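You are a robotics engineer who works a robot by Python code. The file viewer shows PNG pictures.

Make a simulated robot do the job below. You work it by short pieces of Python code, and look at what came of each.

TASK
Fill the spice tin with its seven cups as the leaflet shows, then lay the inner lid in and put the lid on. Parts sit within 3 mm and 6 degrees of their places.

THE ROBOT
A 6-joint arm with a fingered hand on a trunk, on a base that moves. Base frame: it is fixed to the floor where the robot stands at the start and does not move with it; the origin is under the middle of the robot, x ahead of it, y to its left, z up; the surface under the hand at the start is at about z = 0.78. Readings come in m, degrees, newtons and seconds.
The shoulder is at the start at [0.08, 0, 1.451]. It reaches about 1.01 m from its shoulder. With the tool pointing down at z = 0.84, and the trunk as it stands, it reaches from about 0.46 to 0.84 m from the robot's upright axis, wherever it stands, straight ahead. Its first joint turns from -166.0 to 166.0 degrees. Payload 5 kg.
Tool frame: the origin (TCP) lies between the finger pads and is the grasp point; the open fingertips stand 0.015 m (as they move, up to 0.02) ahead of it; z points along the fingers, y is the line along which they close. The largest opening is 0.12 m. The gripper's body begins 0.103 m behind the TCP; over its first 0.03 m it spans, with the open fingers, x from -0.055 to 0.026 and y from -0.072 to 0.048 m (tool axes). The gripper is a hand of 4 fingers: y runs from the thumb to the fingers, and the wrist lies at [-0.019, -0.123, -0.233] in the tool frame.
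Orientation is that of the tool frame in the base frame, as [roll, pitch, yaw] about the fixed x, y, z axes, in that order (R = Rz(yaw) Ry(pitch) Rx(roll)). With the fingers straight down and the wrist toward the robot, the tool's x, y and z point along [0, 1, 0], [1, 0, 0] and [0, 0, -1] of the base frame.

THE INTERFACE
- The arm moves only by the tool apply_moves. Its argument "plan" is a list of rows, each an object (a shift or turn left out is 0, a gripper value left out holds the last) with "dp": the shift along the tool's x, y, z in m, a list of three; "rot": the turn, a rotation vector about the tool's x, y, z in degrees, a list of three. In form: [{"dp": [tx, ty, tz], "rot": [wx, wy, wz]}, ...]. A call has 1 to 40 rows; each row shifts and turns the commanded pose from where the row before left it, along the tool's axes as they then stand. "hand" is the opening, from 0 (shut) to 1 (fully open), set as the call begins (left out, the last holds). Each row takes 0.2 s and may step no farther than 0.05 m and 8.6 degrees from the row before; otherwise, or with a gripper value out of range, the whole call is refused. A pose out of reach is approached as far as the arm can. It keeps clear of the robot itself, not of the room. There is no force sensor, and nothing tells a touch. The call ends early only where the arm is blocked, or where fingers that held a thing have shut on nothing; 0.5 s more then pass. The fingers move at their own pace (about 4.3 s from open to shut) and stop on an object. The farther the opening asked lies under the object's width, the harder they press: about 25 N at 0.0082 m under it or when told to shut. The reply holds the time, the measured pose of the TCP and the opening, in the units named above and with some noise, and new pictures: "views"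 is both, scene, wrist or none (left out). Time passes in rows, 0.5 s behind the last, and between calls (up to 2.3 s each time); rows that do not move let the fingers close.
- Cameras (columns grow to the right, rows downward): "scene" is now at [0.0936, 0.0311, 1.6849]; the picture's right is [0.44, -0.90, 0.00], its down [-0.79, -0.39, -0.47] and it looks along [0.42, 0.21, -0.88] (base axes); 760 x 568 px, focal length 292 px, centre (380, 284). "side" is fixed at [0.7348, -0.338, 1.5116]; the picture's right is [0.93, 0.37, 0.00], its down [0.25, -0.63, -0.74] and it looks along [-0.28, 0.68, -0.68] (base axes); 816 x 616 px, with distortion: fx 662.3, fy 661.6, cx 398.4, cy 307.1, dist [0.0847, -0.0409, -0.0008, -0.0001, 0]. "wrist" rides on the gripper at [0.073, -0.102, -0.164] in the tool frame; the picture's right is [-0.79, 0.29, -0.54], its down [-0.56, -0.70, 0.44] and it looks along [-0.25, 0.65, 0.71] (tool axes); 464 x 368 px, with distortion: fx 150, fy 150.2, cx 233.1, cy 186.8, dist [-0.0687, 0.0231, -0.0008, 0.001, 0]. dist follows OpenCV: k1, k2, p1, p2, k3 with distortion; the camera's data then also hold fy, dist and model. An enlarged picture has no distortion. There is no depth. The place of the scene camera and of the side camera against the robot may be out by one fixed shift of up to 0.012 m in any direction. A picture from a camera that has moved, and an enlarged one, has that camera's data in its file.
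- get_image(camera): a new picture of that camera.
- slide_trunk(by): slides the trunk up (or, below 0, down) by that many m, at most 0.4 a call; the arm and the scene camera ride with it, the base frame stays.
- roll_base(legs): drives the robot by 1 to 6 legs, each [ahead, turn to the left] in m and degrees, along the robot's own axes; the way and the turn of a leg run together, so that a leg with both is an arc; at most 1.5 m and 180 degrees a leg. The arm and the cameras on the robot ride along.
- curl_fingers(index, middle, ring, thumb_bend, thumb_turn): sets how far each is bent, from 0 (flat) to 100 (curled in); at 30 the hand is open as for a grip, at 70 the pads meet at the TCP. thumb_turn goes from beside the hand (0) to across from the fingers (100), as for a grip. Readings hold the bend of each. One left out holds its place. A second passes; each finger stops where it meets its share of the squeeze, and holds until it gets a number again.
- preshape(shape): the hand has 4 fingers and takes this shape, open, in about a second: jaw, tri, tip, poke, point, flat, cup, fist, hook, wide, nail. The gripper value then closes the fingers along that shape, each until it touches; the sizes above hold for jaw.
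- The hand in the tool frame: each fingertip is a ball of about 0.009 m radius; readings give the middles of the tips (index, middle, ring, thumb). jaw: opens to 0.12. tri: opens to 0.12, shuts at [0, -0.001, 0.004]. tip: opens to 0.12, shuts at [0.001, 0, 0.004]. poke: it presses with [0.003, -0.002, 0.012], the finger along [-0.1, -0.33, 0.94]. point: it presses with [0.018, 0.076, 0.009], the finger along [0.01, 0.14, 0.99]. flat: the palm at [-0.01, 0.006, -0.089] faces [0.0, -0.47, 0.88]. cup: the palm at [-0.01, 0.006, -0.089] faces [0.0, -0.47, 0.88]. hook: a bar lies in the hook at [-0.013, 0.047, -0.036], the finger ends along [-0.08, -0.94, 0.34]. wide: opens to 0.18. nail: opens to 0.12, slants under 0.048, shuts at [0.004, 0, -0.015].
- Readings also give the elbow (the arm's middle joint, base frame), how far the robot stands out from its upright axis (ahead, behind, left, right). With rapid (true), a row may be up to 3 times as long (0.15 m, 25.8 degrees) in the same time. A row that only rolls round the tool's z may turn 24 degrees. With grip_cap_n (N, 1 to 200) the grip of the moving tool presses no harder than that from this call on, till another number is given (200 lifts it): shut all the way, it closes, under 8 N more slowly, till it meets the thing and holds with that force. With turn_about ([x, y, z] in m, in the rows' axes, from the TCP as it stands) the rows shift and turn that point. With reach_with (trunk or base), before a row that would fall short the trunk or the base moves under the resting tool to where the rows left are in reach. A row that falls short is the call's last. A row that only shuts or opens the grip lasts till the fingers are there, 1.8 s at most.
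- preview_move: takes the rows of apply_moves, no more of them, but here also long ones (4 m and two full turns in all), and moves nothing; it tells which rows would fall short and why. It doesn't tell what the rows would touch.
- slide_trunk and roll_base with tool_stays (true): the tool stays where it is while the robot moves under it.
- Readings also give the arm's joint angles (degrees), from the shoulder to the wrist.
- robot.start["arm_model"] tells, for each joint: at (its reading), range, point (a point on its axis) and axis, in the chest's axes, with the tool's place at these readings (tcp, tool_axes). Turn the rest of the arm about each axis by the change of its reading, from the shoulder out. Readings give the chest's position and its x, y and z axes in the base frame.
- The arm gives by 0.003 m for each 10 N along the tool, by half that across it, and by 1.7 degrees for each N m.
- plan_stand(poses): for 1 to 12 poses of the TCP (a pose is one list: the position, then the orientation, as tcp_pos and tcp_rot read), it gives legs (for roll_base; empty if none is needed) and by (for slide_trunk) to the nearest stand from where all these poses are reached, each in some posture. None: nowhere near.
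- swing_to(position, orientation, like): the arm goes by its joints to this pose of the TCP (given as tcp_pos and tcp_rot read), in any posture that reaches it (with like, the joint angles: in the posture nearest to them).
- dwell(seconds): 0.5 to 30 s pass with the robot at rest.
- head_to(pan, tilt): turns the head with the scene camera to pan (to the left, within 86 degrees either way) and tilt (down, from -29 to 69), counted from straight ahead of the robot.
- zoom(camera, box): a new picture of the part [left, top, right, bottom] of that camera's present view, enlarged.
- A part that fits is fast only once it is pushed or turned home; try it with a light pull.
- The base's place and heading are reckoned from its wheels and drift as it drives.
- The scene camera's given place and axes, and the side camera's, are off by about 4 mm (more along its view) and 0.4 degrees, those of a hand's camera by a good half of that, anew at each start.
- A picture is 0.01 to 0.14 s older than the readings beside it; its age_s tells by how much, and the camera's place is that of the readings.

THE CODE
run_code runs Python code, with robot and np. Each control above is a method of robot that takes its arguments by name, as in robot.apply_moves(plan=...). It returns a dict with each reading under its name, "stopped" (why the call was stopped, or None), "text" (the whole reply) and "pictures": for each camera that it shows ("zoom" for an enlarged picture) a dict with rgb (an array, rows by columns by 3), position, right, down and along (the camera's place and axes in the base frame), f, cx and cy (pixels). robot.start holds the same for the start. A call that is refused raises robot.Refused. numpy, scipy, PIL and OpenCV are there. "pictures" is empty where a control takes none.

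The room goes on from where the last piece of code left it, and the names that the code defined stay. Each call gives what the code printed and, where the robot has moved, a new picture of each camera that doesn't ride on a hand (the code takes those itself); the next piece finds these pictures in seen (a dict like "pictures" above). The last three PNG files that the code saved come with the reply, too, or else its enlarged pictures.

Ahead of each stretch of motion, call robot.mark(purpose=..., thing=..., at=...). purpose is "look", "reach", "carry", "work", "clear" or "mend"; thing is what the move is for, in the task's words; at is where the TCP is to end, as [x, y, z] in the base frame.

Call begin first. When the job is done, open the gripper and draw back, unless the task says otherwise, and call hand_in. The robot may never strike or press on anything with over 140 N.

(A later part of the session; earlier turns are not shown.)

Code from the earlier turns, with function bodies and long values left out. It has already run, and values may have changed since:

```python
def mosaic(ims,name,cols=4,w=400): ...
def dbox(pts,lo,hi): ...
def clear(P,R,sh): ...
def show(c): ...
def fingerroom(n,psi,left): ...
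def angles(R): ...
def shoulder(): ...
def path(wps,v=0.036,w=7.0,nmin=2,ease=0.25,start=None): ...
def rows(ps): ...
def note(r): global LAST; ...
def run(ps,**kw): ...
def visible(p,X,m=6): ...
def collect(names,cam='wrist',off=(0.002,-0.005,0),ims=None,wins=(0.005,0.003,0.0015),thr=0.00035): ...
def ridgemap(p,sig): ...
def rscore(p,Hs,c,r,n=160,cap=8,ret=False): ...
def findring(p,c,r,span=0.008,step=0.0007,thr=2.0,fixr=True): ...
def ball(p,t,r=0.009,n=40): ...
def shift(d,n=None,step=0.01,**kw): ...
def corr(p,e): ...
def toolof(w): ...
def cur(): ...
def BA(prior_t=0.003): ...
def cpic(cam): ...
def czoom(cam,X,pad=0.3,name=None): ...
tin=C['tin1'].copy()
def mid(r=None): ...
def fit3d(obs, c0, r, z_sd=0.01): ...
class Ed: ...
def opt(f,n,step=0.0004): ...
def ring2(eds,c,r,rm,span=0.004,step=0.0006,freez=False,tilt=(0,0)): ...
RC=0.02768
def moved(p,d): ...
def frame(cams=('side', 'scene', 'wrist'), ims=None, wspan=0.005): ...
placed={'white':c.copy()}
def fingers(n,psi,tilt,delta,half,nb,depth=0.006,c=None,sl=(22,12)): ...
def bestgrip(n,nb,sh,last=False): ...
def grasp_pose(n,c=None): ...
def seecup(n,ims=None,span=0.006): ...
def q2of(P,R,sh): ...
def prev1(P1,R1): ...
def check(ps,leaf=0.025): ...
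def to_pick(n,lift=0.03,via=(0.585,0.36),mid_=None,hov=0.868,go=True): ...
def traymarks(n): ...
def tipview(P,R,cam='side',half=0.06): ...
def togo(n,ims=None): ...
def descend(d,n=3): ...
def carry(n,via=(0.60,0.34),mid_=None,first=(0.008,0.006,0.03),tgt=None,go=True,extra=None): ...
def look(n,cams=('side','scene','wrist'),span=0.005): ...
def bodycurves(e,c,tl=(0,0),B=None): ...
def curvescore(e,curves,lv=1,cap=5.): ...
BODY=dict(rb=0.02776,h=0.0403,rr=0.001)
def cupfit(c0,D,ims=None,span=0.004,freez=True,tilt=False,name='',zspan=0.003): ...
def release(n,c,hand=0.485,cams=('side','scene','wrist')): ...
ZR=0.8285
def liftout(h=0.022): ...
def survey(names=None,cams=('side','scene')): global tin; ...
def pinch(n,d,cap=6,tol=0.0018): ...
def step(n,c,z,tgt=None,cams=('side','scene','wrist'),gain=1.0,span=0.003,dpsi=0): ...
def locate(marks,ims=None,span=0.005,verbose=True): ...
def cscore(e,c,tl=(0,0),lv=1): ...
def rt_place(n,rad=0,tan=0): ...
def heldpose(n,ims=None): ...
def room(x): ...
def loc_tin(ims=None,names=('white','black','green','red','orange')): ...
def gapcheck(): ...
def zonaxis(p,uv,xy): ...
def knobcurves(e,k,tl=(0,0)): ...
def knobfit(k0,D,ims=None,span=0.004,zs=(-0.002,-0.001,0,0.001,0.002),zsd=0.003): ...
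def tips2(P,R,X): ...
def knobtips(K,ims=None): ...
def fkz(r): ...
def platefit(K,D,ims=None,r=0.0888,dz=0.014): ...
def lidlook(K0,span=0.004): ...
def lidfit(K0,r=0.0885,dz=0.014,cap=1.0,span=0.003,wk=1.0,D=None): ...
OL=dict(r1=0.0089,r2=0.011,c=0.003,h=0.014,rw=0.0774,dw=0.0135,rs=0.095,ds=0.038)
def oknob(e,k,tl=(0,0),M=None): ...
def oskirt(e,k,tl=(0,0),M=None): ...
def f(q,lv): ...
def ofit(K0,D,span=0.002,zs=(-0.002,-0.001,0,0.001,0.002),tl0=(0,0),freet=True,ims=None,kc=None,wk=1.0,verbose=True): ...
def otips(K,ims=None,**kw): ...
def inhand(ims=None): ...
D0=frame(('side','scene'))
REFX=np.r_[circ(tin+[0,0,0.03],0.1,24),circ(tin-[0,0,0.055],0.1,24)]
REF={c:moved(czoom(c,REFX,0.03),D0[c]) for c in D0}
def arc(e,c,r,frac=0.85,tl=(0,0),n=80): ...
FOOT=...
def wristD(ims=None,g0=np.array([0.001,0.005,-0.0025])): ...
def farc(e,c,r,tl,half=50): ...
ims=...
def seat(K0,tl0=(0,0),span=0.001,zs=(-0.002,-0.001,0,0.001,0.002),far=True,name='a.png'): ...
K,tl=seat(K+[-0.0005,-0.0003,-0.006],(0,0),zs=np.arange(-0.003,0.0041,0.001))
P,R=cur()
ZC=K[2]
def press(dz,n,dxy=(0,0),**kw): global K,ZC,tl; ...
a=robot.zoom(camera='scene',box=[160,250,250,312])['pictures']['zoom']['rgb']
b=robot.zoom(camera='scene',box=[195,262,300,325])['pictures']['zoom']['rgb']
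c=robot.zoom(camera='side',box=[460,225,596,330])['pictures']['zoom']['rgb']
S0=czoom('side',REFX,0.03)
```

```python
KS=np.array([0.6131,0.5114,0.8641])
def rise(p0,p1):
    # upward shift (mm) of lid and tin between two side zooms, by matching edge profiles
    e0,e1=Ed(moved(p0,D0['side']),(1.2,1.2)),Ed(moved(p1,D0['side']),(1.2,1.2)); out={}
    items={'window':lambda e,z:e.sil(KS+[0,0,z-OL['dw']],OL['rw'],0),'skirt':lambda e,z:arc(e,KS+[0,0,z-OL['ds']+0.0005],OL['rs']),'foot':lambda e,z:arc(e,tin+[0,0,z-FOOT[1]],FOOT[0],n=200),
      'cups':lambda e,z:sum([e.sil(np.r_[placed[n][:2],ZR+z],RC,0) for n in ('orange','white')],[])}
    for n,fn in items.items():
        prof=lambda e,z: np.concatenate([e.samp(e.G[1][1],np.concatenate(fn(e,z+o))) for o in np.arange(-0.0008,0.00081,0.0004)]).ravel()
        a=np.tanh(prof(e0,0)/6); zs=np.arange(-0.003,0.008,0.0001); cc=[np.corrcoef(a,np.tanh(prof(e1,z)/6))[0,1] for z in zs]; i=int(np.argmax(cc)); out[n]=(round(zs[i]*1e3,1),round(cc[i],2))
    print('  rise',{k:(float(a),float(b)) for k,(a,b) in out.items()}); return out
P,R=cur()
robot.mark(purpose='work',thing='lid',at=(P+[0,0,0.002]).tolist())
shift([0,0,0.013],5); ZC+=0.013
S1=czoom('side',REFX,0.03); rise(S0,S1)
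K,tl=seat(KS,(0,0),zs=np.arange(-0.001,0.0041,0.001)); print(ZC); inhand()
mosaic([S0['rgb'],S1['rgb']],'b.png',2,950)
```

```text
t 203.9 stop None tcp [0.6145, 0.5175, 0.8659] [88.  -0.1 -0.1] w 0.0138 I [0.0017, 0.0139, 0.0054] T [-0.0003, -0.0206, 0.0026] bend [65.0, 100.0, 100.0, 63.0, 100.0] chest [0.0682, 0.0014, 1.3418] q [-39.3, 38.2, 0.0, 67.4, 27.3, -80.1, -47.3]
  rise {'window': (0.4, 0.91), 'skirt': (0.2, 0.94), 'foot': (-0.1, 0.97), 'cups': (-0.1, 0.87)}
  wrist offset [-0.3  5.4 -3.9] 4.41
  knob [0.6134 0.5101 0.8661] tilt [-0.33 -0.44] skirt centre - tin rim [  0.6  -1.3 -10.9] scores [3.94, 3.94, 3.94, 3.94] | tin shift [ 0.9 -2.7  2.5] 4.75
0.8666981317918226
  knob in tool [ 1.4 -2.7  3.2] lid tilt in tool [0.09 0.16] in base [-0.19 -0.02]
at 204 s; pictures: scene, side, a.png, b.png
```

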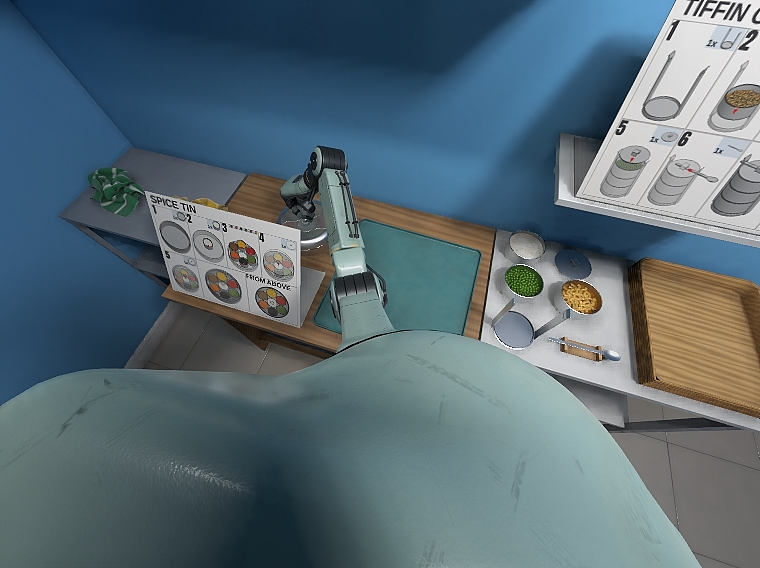

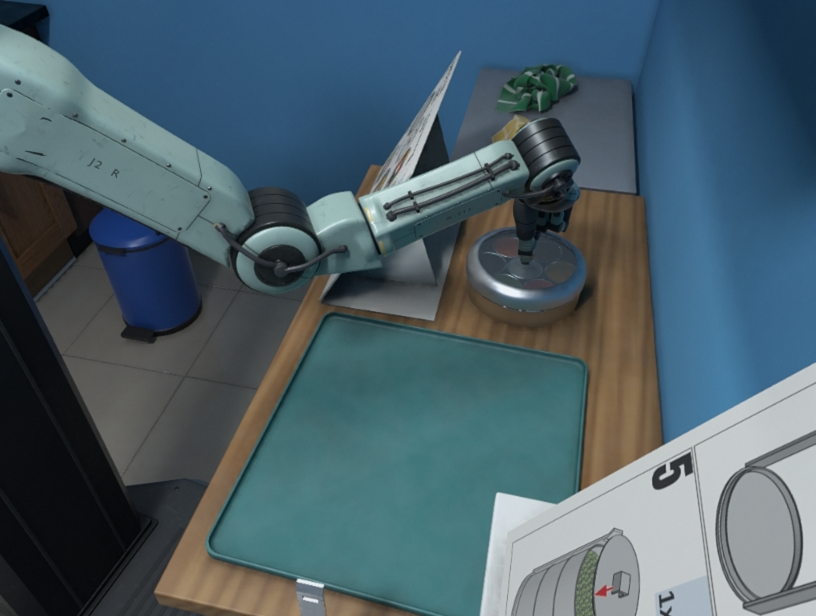

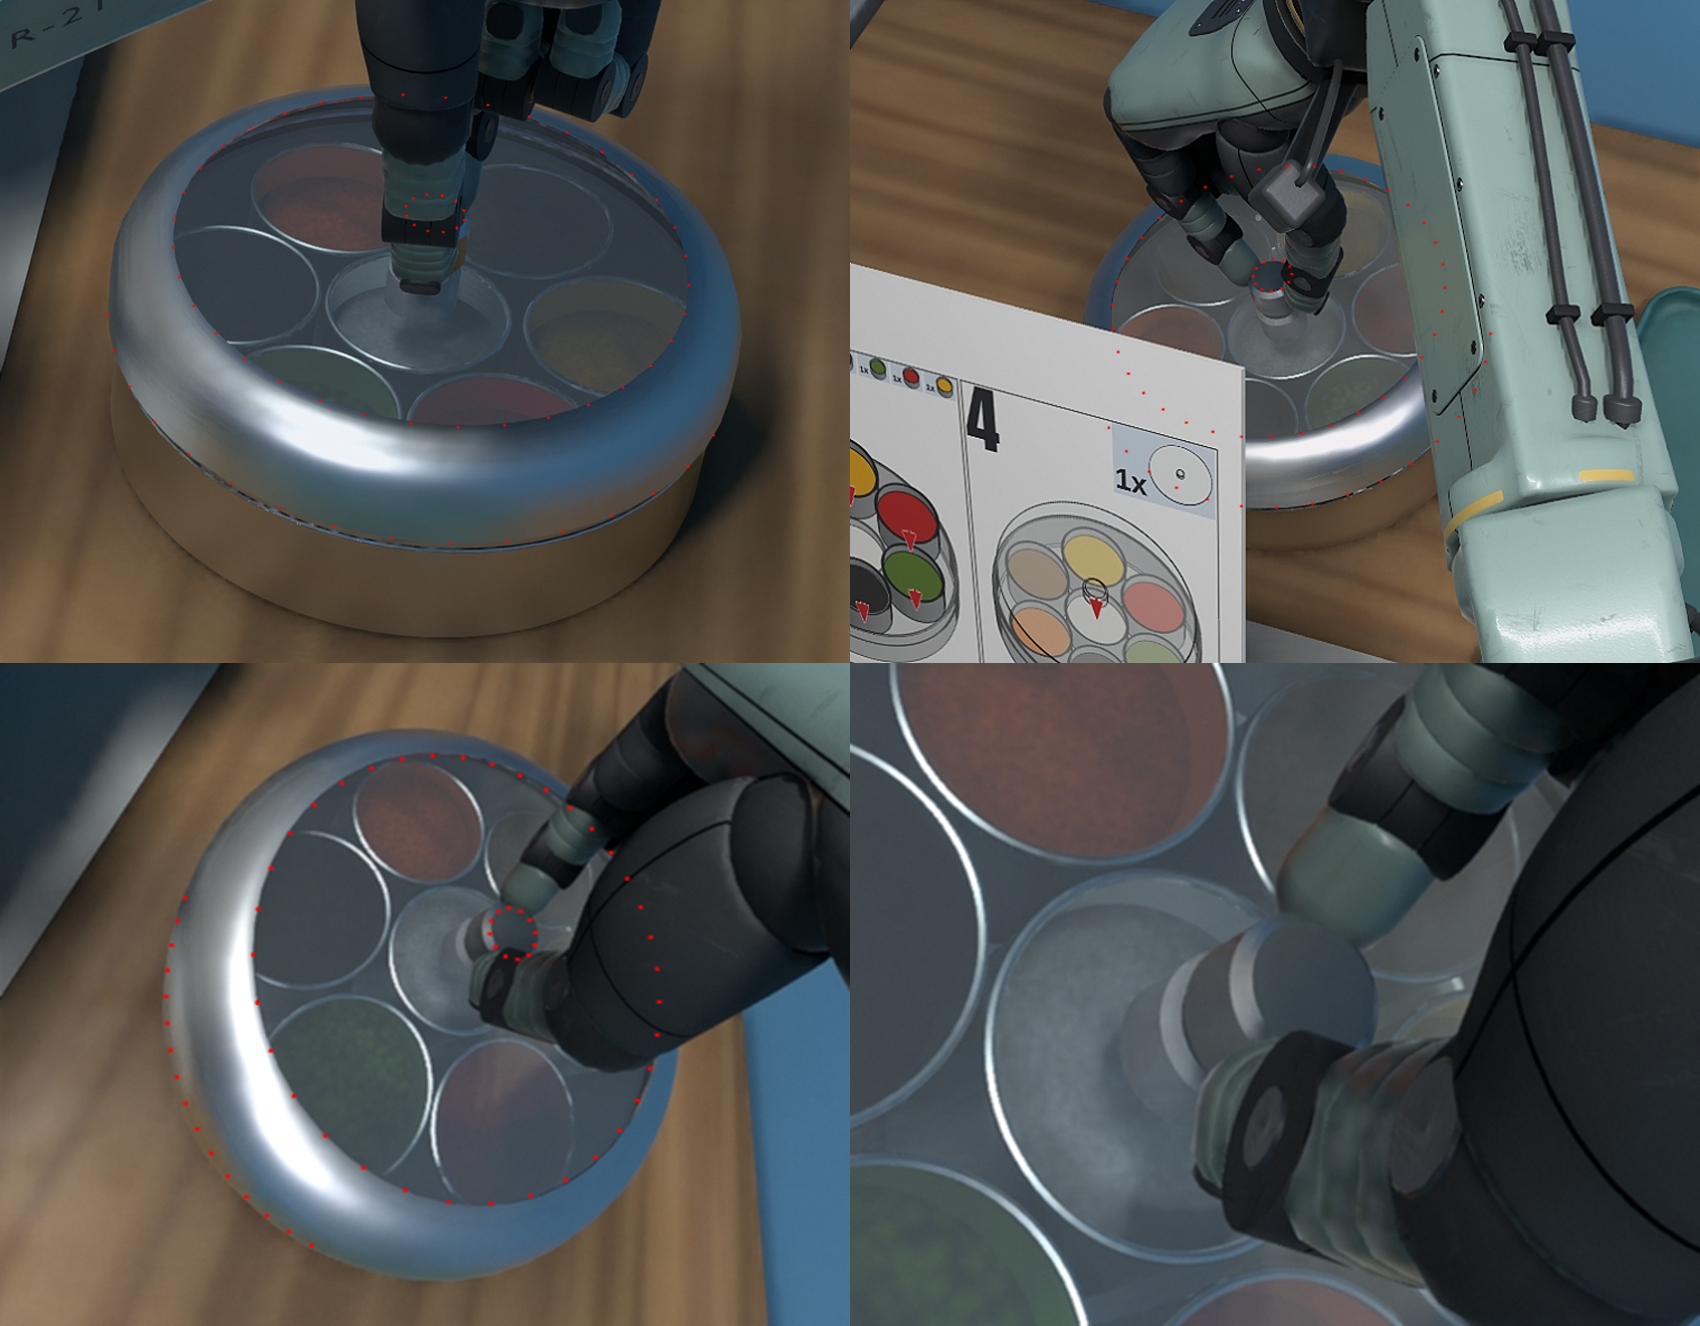

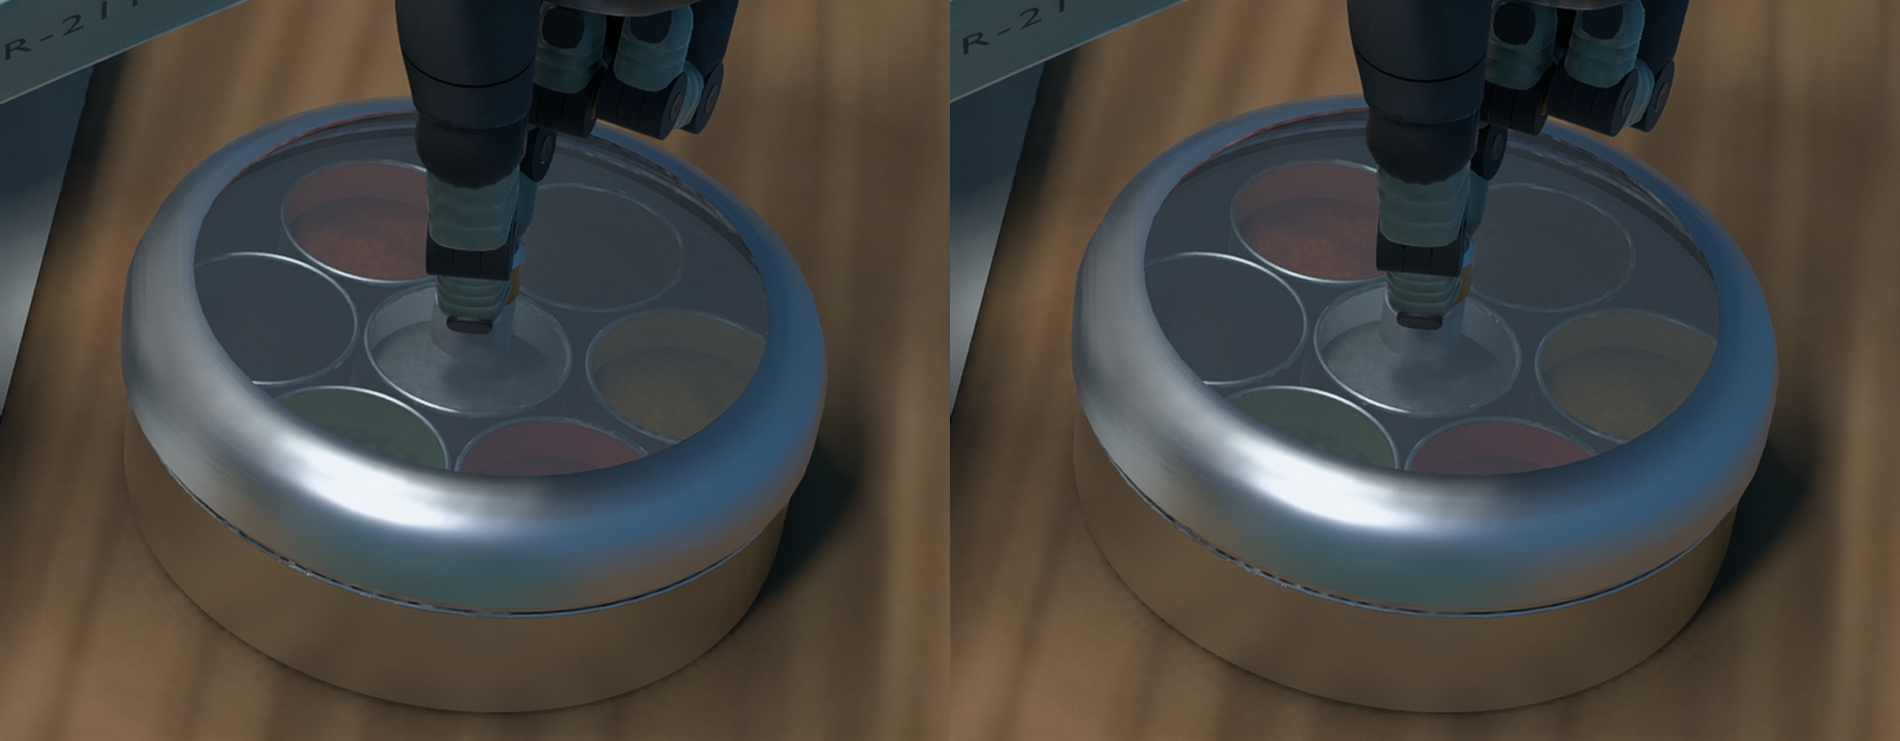

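```python
shift([0,0,0.0022],2); ZC+=0.0022
S2=czoom('side',REFX,0.03); rise(S0,S2); inhand()
mosaic([S0['rgb'],S2['rgb']],'b.png',2,950)
```

```text
t 204.6 stop None tcp [0.6141, 0.5182, 0.8703] [88.  -0.1 -0.1] w 0.0138 I [0.0017, 0.0139, 0.0054] T [-0.0003, -0.0206, 0.0026] bend [65.0, 100.0, 100.0, 63.0, 100.0] chest [0.068, 0.0011, 1.3419] q [-39.3, 38.3, 0.0, 67.7, 27.3, -80.5, -47.1]
  rise {'window': (3.6, 0.84), 'skirt': (3.4, 0.6), 'foot': (-0.1, 0.96), 'cups': (-0.1, 0.84)}
  knob in tool [ 1.6 -2.6  2.9] lid tilt in tool [-0.02  0.56] in base [-0.17  0.44]
at 205 s; pictures: scene, side, b.png
```

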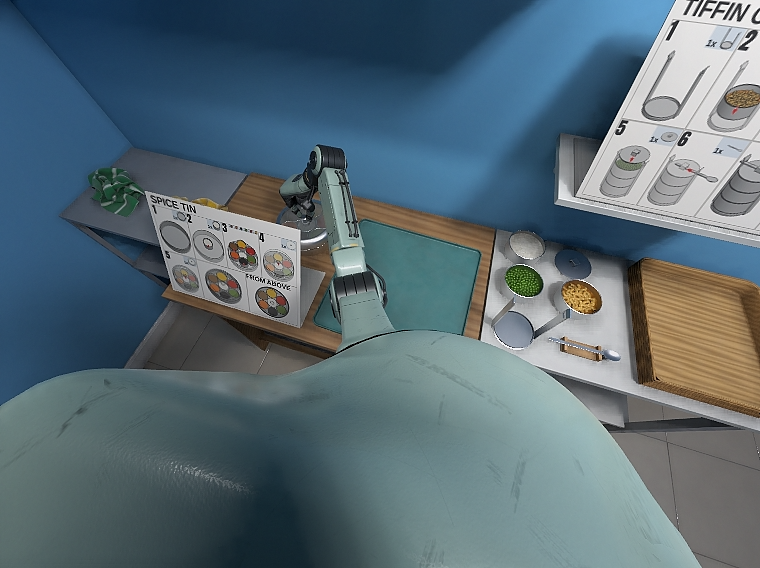

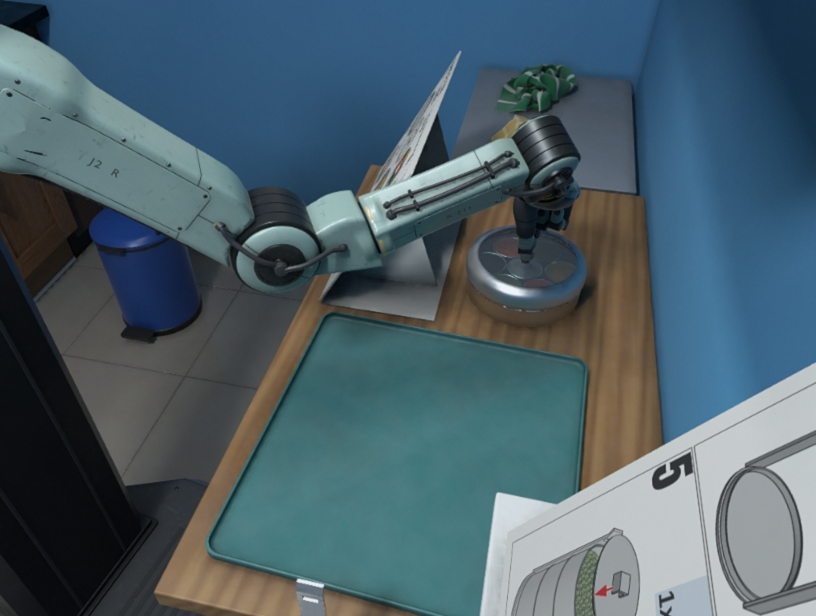

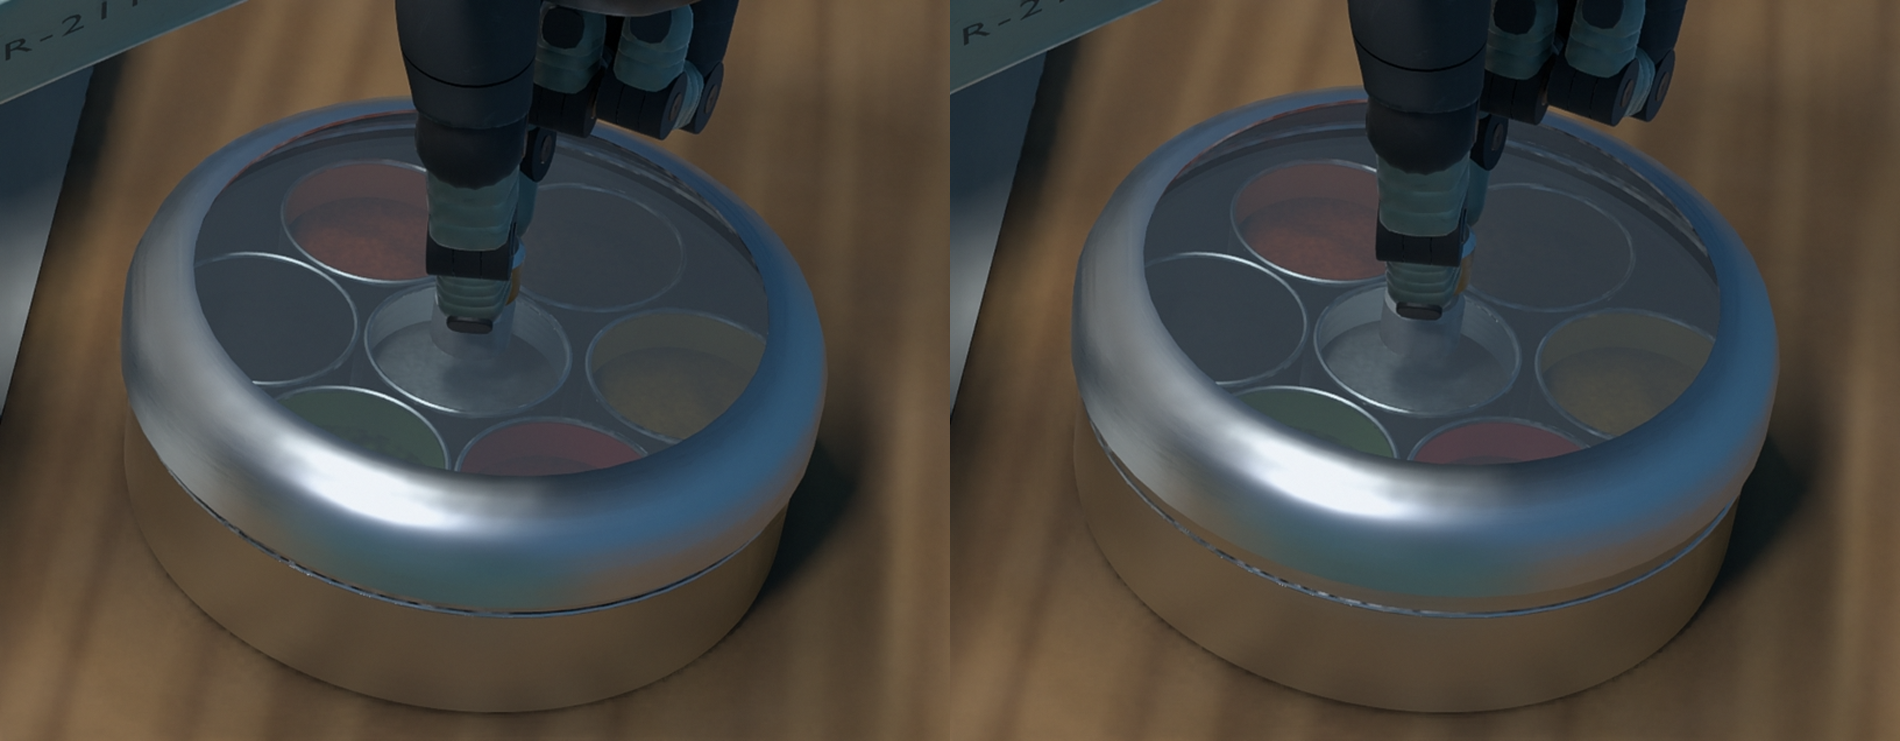

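```python
P,R=cur()
robot.mark(purpose='work',thing='lid',at=(P+[0,0,0.015]).tolist())
shift([0,0,0.015],3)
K,tl=seat(KS+[0,0,0.0186],(0,0)); ZC=K[2]
```

```text
t 205.5 stop None tcp [0.6151, 0.5185, 0.8845] [88.  -0.2 -0.1] w 0.0138 I [0.0017, 0.0139, 0.0054] T [-0.0003, -0.0206, 0.0026] bend [65.0, 100.0, 100.0, 63.0, 100.0] chest [0.0681, 0.0011, 1.3419] q [-39.4, 38.7, 0.0, 69.4, 27.1, -82.2, -46.1]
  wrist offset [-1.7  5.2 -3.8] 4.02
  knob [0.6123 0.5123 0.8824] tilt [-0.47 -0.49] skirt centre - tin rim [-0.3  1.   5.5] scores [3.76, 3.76, 3.76, 3.75] | tin shift [ 0.2 -0.7  0.5] 5.44
at 206 s; pictures: scene, side, a.png
```

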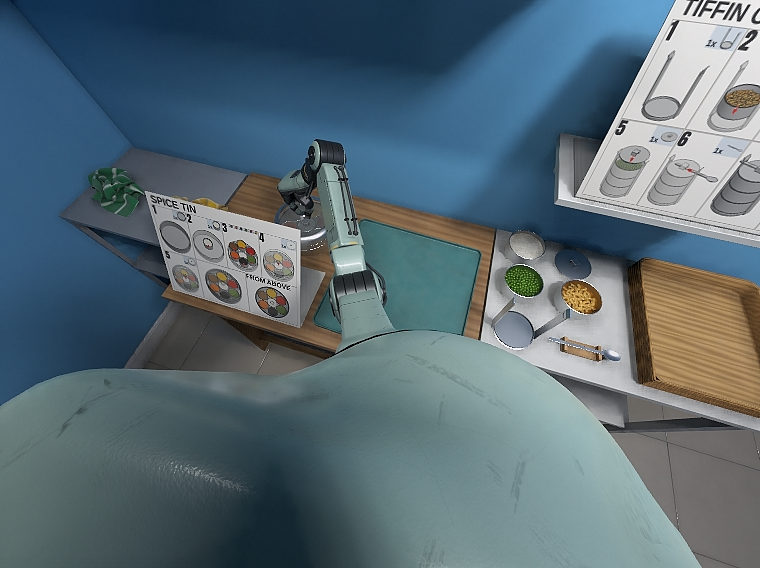

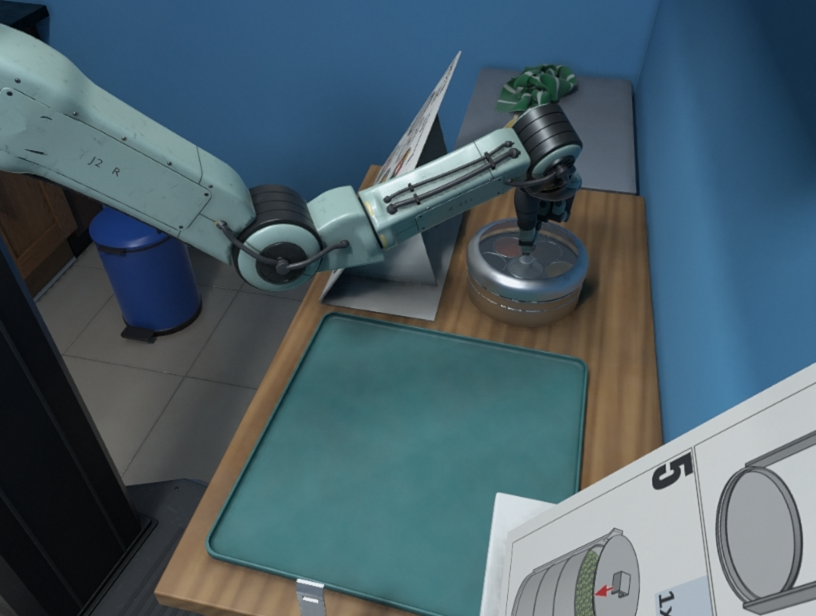

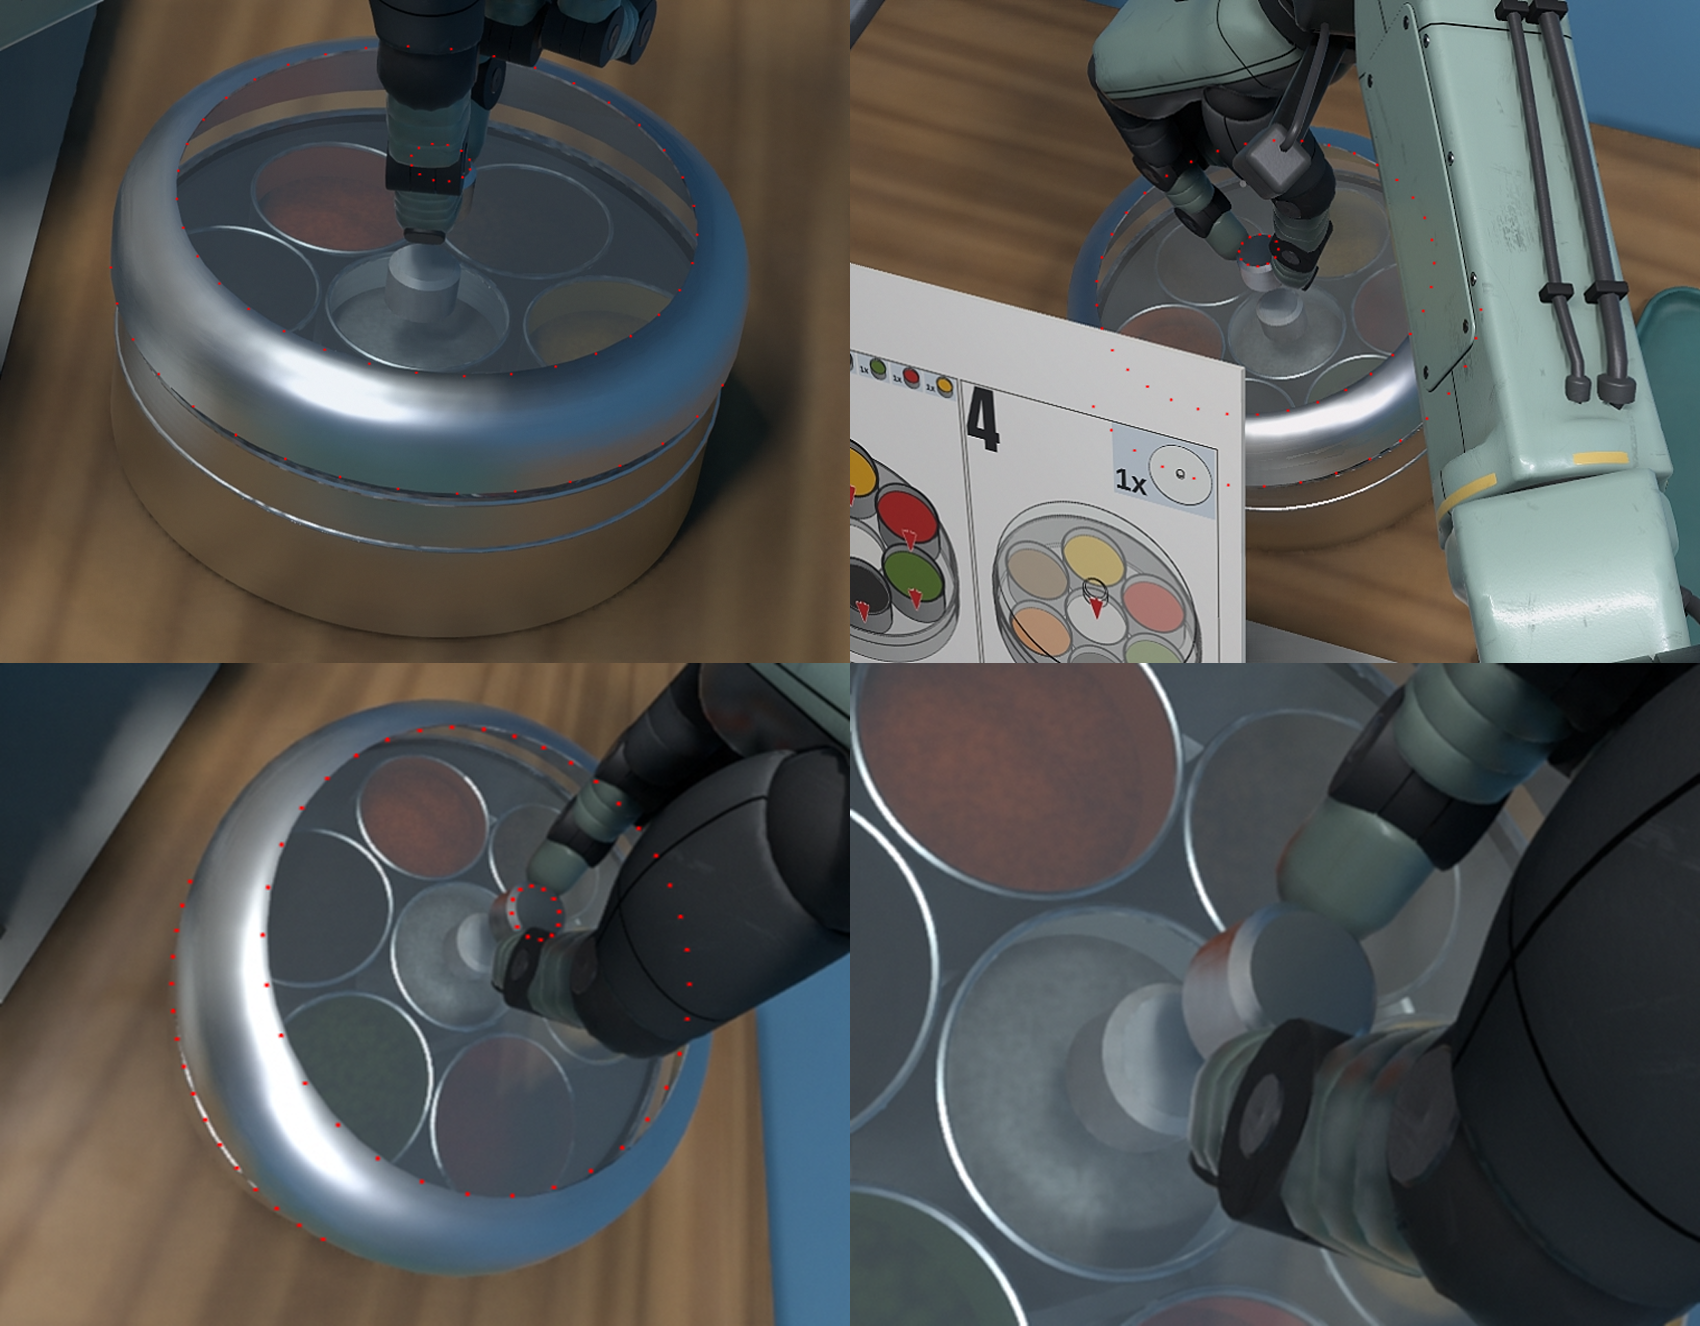

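```python
P,R=cur()
robot.mark(purpose='work',thing='lid',at=(P+[0,-0.0005,-0.019]).tolist())
run([(P,R)]+[(P+[0,-0.0005,-z],R) for z in (0.002,0.005,0.008,0.012,0.016,0.0195)]); ZC-=0.0195
S3=czoom('side',REFX,0.03); o=rise(S0,S3)
if abs(o['window'][0])<1.2 and o['window'][1]>0.7:
    P,R=cur(); run([(P,R)]+[(P+[0,0,-z],R) for z in (0.004,0.008,0.012,0.0145,0.016,0.016)]); ZC-=0.016
    S4=czoom('side',REFX,0.03); rise(S0,S4)
K,tl=seat(KS,(0,0),zs=np.arange(-0.002,0.0041,0.001)); print(ZC)
```

```text
t 206.9 stop None tcp [0.614, 0.5175, 0.8665] [88.  -0.1 -0.1] w 0.0138 I [0.0017, 0.0139, 0.0054] T [-0.0003, -0.0206, 0.0026] bend [65.0, 100.0, 100.0, 63.0, 100.0] chest [0.0681, 0.0011, 1.3419] q [-39.3, 38.3, 0.0, 67.1, 27.3, -79.9, -47.4]
  rise {'window': (0.3, 0.89), 'skirt': (0.1, 0.91), 'foot': (-0.1, 0.97), 'cups': (-0.1, 0.88)}
t 208.2 stop None tcp [0.6148, 0.5194, 0.8649] [88.  -0.5 -1. ] w 0.0139 I [0.0019, 0.0141, 0.0053] T [0.0014, -0.0221, 0.003] bend [66.0, 100.0, 100.0, 62.0, 100.0] chest [0.0665, -0.0024, 1.3412] q [-39.2, 38.3, 0.0, 66.3, 27.8, -78.6, -47.9]
  rise {'window': (0.2, 0.94), 'skirt': (0.1, 0.91), 'foot': (-0.1, 0.97), 'cups': (-0.1, 0.97)}
  wrist offset [ 2.1  6.2 -5.3] 4.37
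  knob [0.6126 0.5113 0.8641] tilt [-0.73 -0.45] skirt centre - tin rim [  0.2  -0.1 -12.8] scores [3.71, 3.71, 3.71, 3.62] | tin shift [ 0.9 -1.6  0.2] 3.89
0.8468933224426041
at 208 s; pictures: scene, side, a.png
```

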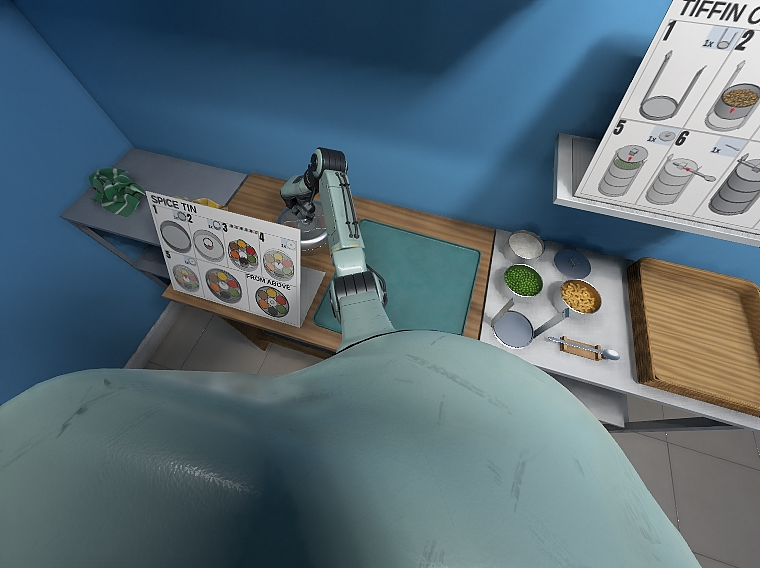

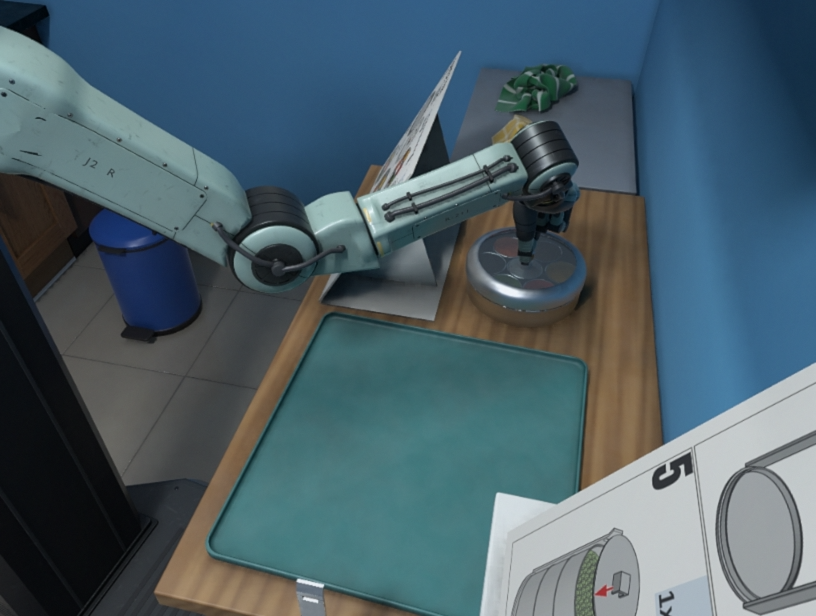

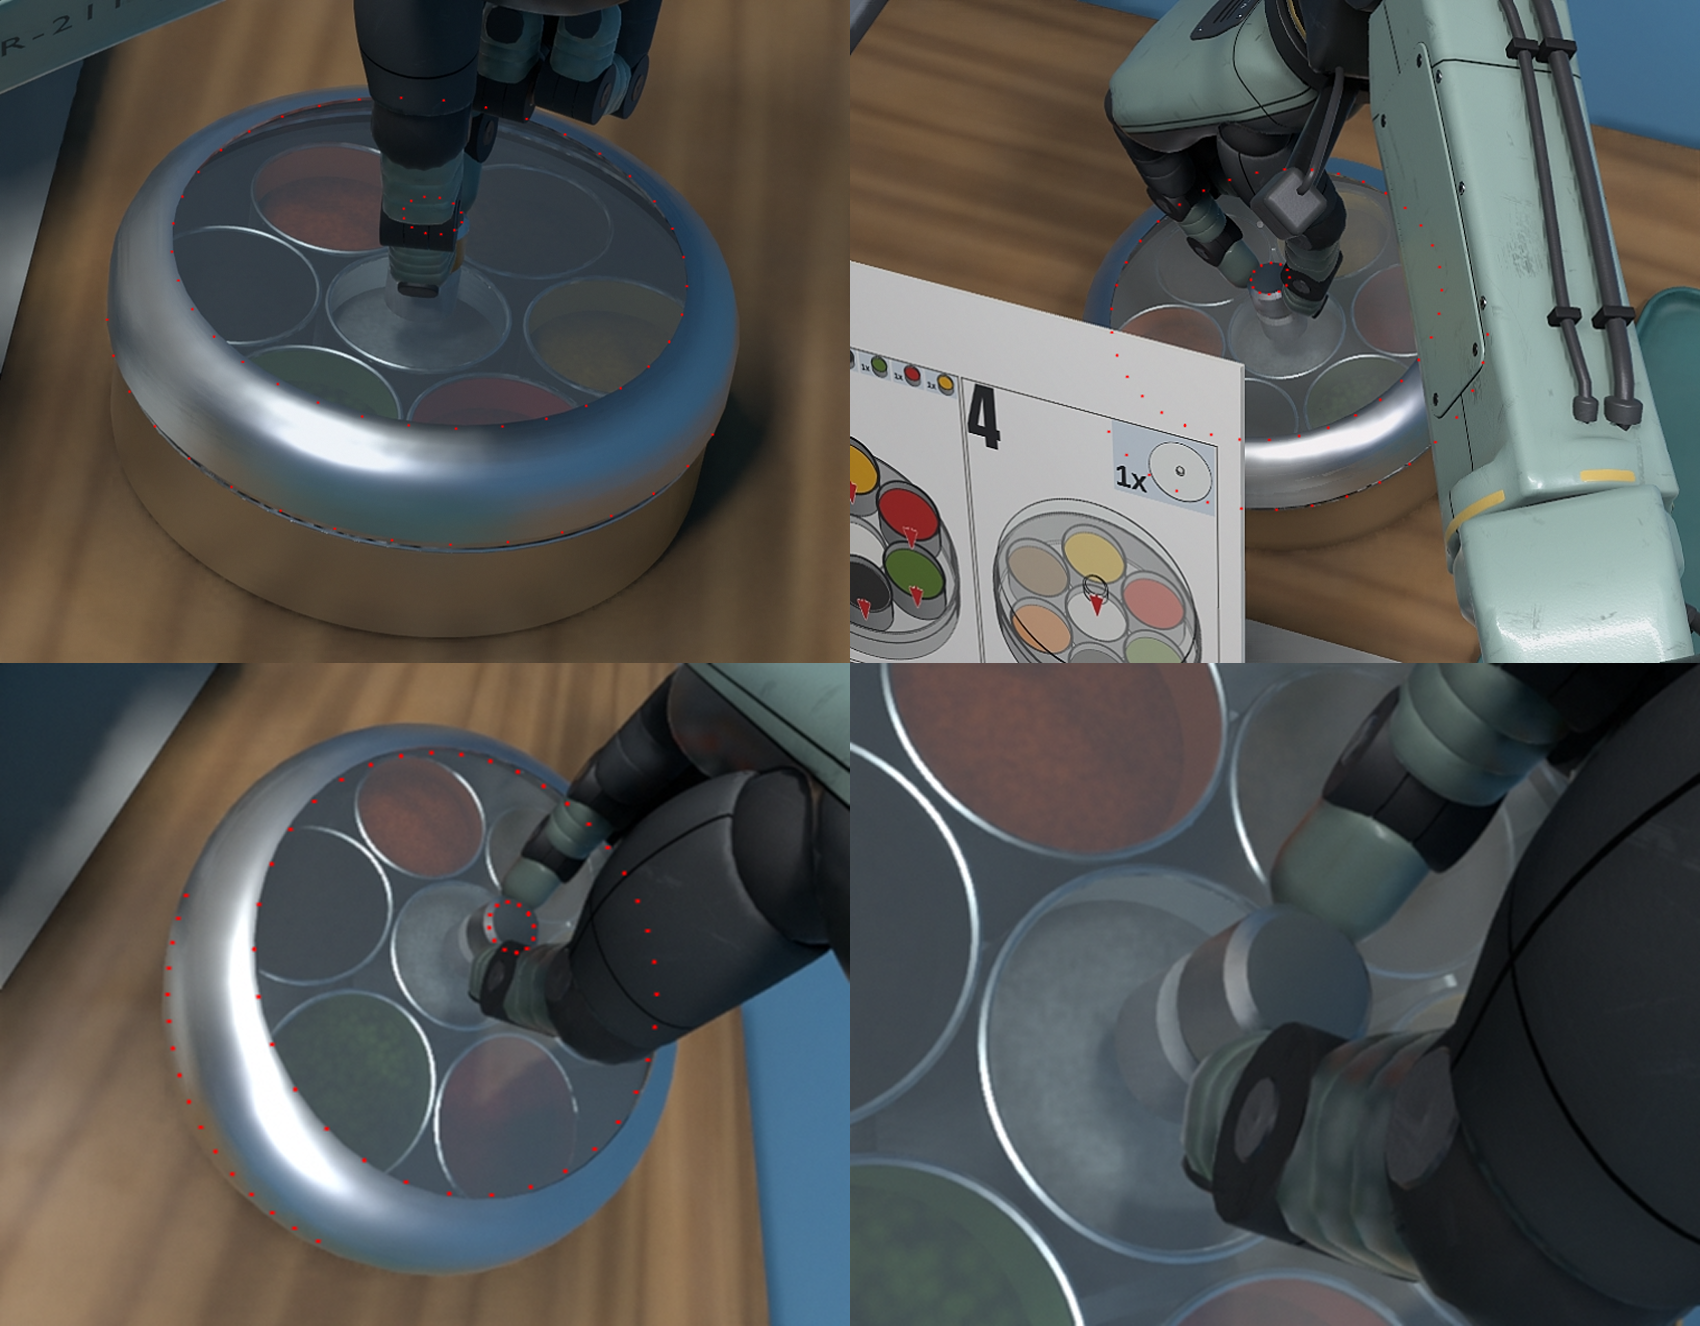

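```python
P,R=cur()
robot.mark(purpose='clear',thing='lid',at=[0.628,0.37,0.95])
run([(P,R)]+[(P+[0,0,z],R) for z in (0.005,0.011,0.0162)])
r=note(robot.apply_moves(plan=[{}],hand=0.33))
assert r['grip_width']>0.028
P,R=cur()
ps=path([[P[0],P[1],P[2]+0.025,88,0,0],[0.628,0.37,0.95,78,0,0]])
assert check(ps); run(ps)
S5=czoom('side',REFX,0.03); rise(S0,S5)
ims=[]
K,tl=ofit(KS,D0,0.001,ims=ims); print('lid - tin',((K-tin)*1e3).round(1))
for n in placed: cupfit(np.r_[placed[n][:2],ZR],D0,None,0.002,freez=False,name=n)
print(BODY,'tin from start',np.linalg.norm(tin[:2]-[0.594,0.5509]))
mosaic([REF['side']['rgb'],REF['scene']['rgb'],S5['rgb'],czoom('scene',REFX,0.03)['rgb']],'a.png',2,900)
```

```text
t 209.1 stop None tcp [0.6138, 0.5183, 0.8654] [87.8 -0.2 -0.2] w 0.0131 I [0.0028, 0.0138, 0.006] T [-0.001, -0.0207, 0.0035] bend [65.0, 100.0, 100.0, 63.0, 100.0] chest [0.0704, 0.0003, 1.3414] q [-39.4, 38.1, 0.0, 67.5, 27.3, -79.9, -47.2]
t 210.8 stop None tcp [0.6123, 0.5176, 0.8654] [87.9 -0.2 -0.2] w 0.0388 I [0.0003, 0.03, 0.0055] T [0.0001, -0.0299, 0.0044] bend [55.0, 93.0, 95.0, 56.0, 100.0] chest [0.0685, 0.0012, 1.3416] q [-39.4, 38.1, 0.0, 67.4, 27.3, -79.9, -47.3]
Traceback (most recent call last):
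  File "code107", line 8, in <module>
    assert check(ps); run(ps)
           ~~~~~^^^^
  File "code35", line 4, in check
    cs=[clear(P,R,shoulder()) for P,R in ps]; ok=True
        ~~~~~^^^^^^^^^^^^^^^^
  File "code16", line 21, in clear
    a=arm(P,R,sh)
  File "code9", line 25, in arm
    if D>L1+L2-0.001: return None
       ^^^^^^^^^^^^^
ValueError: The truth value of an array with more than one element is ambiguous. Use a.any() or a.all()
at 211 s; pictures: scene, side
```

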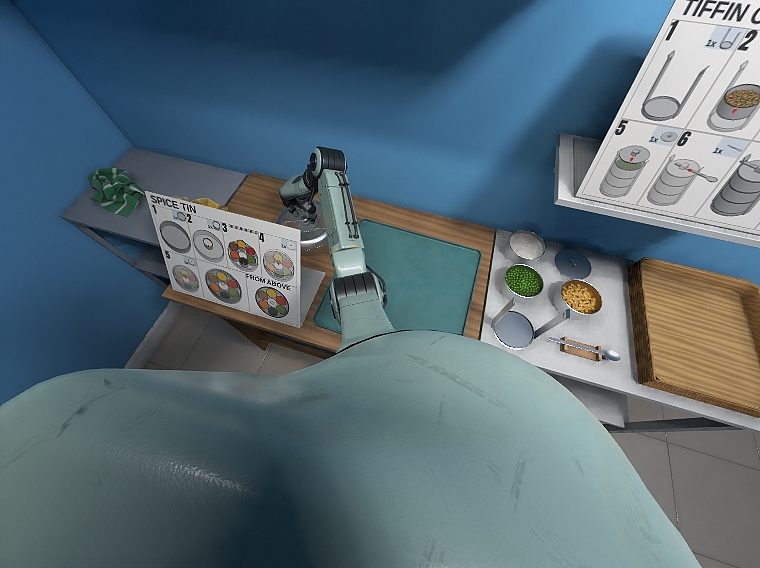

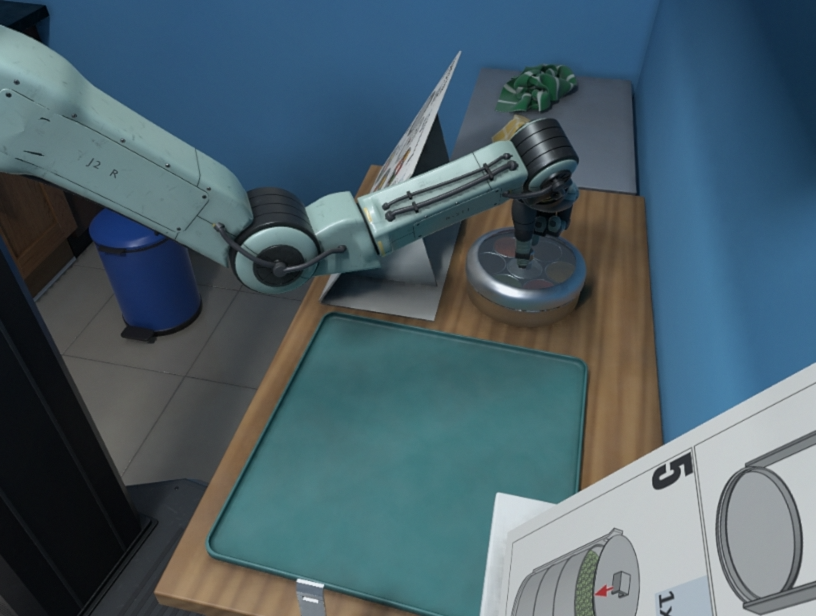

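```python
pt=np.array(robot.start['arm_model']['point']); L2=np.linalg.norm(pt[5]-pt[3]); print(L2)
P,R=cur()
ps=path([[P[0],P[1],P[2]+0.025,88,0,0],[0.64,0.33,0.94,74,0,0]])
assert check(ps)
robot.mark(purpose='clear',thing='lid',at=[0.64,0.33,0.94])
run(ps)
S5=czoom('side',REFX,0.03); rise(S0,S5)
ims=[]
K,tl=ofit(KS,D0,0.001,ims=ims); print('lid - tin',((K-tin)*1e3).round(1))
for n in placed: cupfit(np.r_[placed[n][:2],ZR],D0,None,0.002,freez=False,name=n)
print(BODY,'tin from start',np.linalg.norm(tin[:2]-[0.594,0.5509]))
mosaic([REF['side']['rgb'],REF['scene']['rgb'],S5['rgb'],czoom('scene',REFX,0.03)['rgb']],'a.png',2,900)
```

```text
0.34212503562294294
9 rows leaf 39 axis 100 shelf 256 tiffin 184 table 134 cups 110 wall 138 q6 100 D 545 Dmax 664 | every row is in reach
t 212.9 stop None tcp [0.6418, 0.3295, 0.9369] [74.1 -0.1 -0.3] w 0.0388 I [-0.0001, 0.0294, 0.0048] T [0.0001, -0.0299, 0.0044] bend [55.0, 93.0, 95.0, 57.0, 100.0] chest [0.0685, 0.001, 1.3416] q [-23.1, 27.6, 0.0, 98.9, 28.4, -99.5, -39.3]
  rise {'window': (0.3, 0.54), 'skirt': (0.3, 0.67), 'foot': (-0.1, 0.87), 'cups': (-0.2, 0.15)}
  lid ['side', 'scene'] [0.6123 0.5116 0.8639] tilt [-0.61 -0.14] scores [np.float64(3.03), np.float64(3.03), np.float64(3.03), np.float64(3.03)] {'side': 0.55, 'scene': 0.94}
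lid - tin [-0.7 -0.  28.3]
  white rim [0.6125 0.5117 0.8285] off mm [-0.5  0. ] rad/tan [-0.5  0. ] tilt [ 0. -0.] k 0.012 {'side': ([0.0, -0.0], 0.4), 'scene': ([-0.0, 0.0], 1.17)}
  brown rim [0.6324 0.5671 0.8285] off mm [-1.5  0. ] rad/tan [-0.5  1.4] tilt [-0. -0.] k 0.012 {'side': ([0.8, 1.3], 0.43), 'scene': ([0.0, -0.1], 1.35)}
  orange rim [0.5759 0.5562 0.8285] off mm [ 0.4 -1.3] rad/tan [-1.3  0.5] tilt [-0. -0.] k 0.012 {'side': ([-0.1, 0.1], 0.25), 'scene': ([0.1, -0.1], 0.85)}
  black rim [0.5552 0.5017 0.8285] off mm [ 0.6 -0.4] rad/tan [-0.6  0.5] tilt [ 0. -0.] k 0.012 {'side': ([0.7, -0.0], 0.6), 'scene': ([-0.1, -0.0], 0.44)}
  green rim [0.5905 0.458  0.8285] off mm [-1.6  1.7] rad/tan [-1.  -2.1] tilt [0. 0.] k 0.012 {'side': ([-0.0, -0.0], 0.54), 'scene': ([3.2, -0.9], 0.76)}
  red rim [0.6495 0.465  0.8285] off mm [-1.  -0.8] rad/tan [ 0.  -1.3] tilt [-0. -0.] k 0.012 {'side': ([-0.1, 0.1], 0.34), 'scene': ([0.0, -0.0], 1.08)}
  yellow rim [0.6716 0.5227 0.8285] off mm [0.2 1.5] rad/tan [0.5 1.4] tilt [-0. -0.] k 0.012 {'side': ([-0.0, 0.1], 0.22), 'scene': ([0.1, -0.0], 1.15)}
{'rb': 0.02776, 'h': 0.0403, 'rr': 0.001} tin from start 0.04358837654613566
at 213 s; pictures: scene, side, a.png
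```

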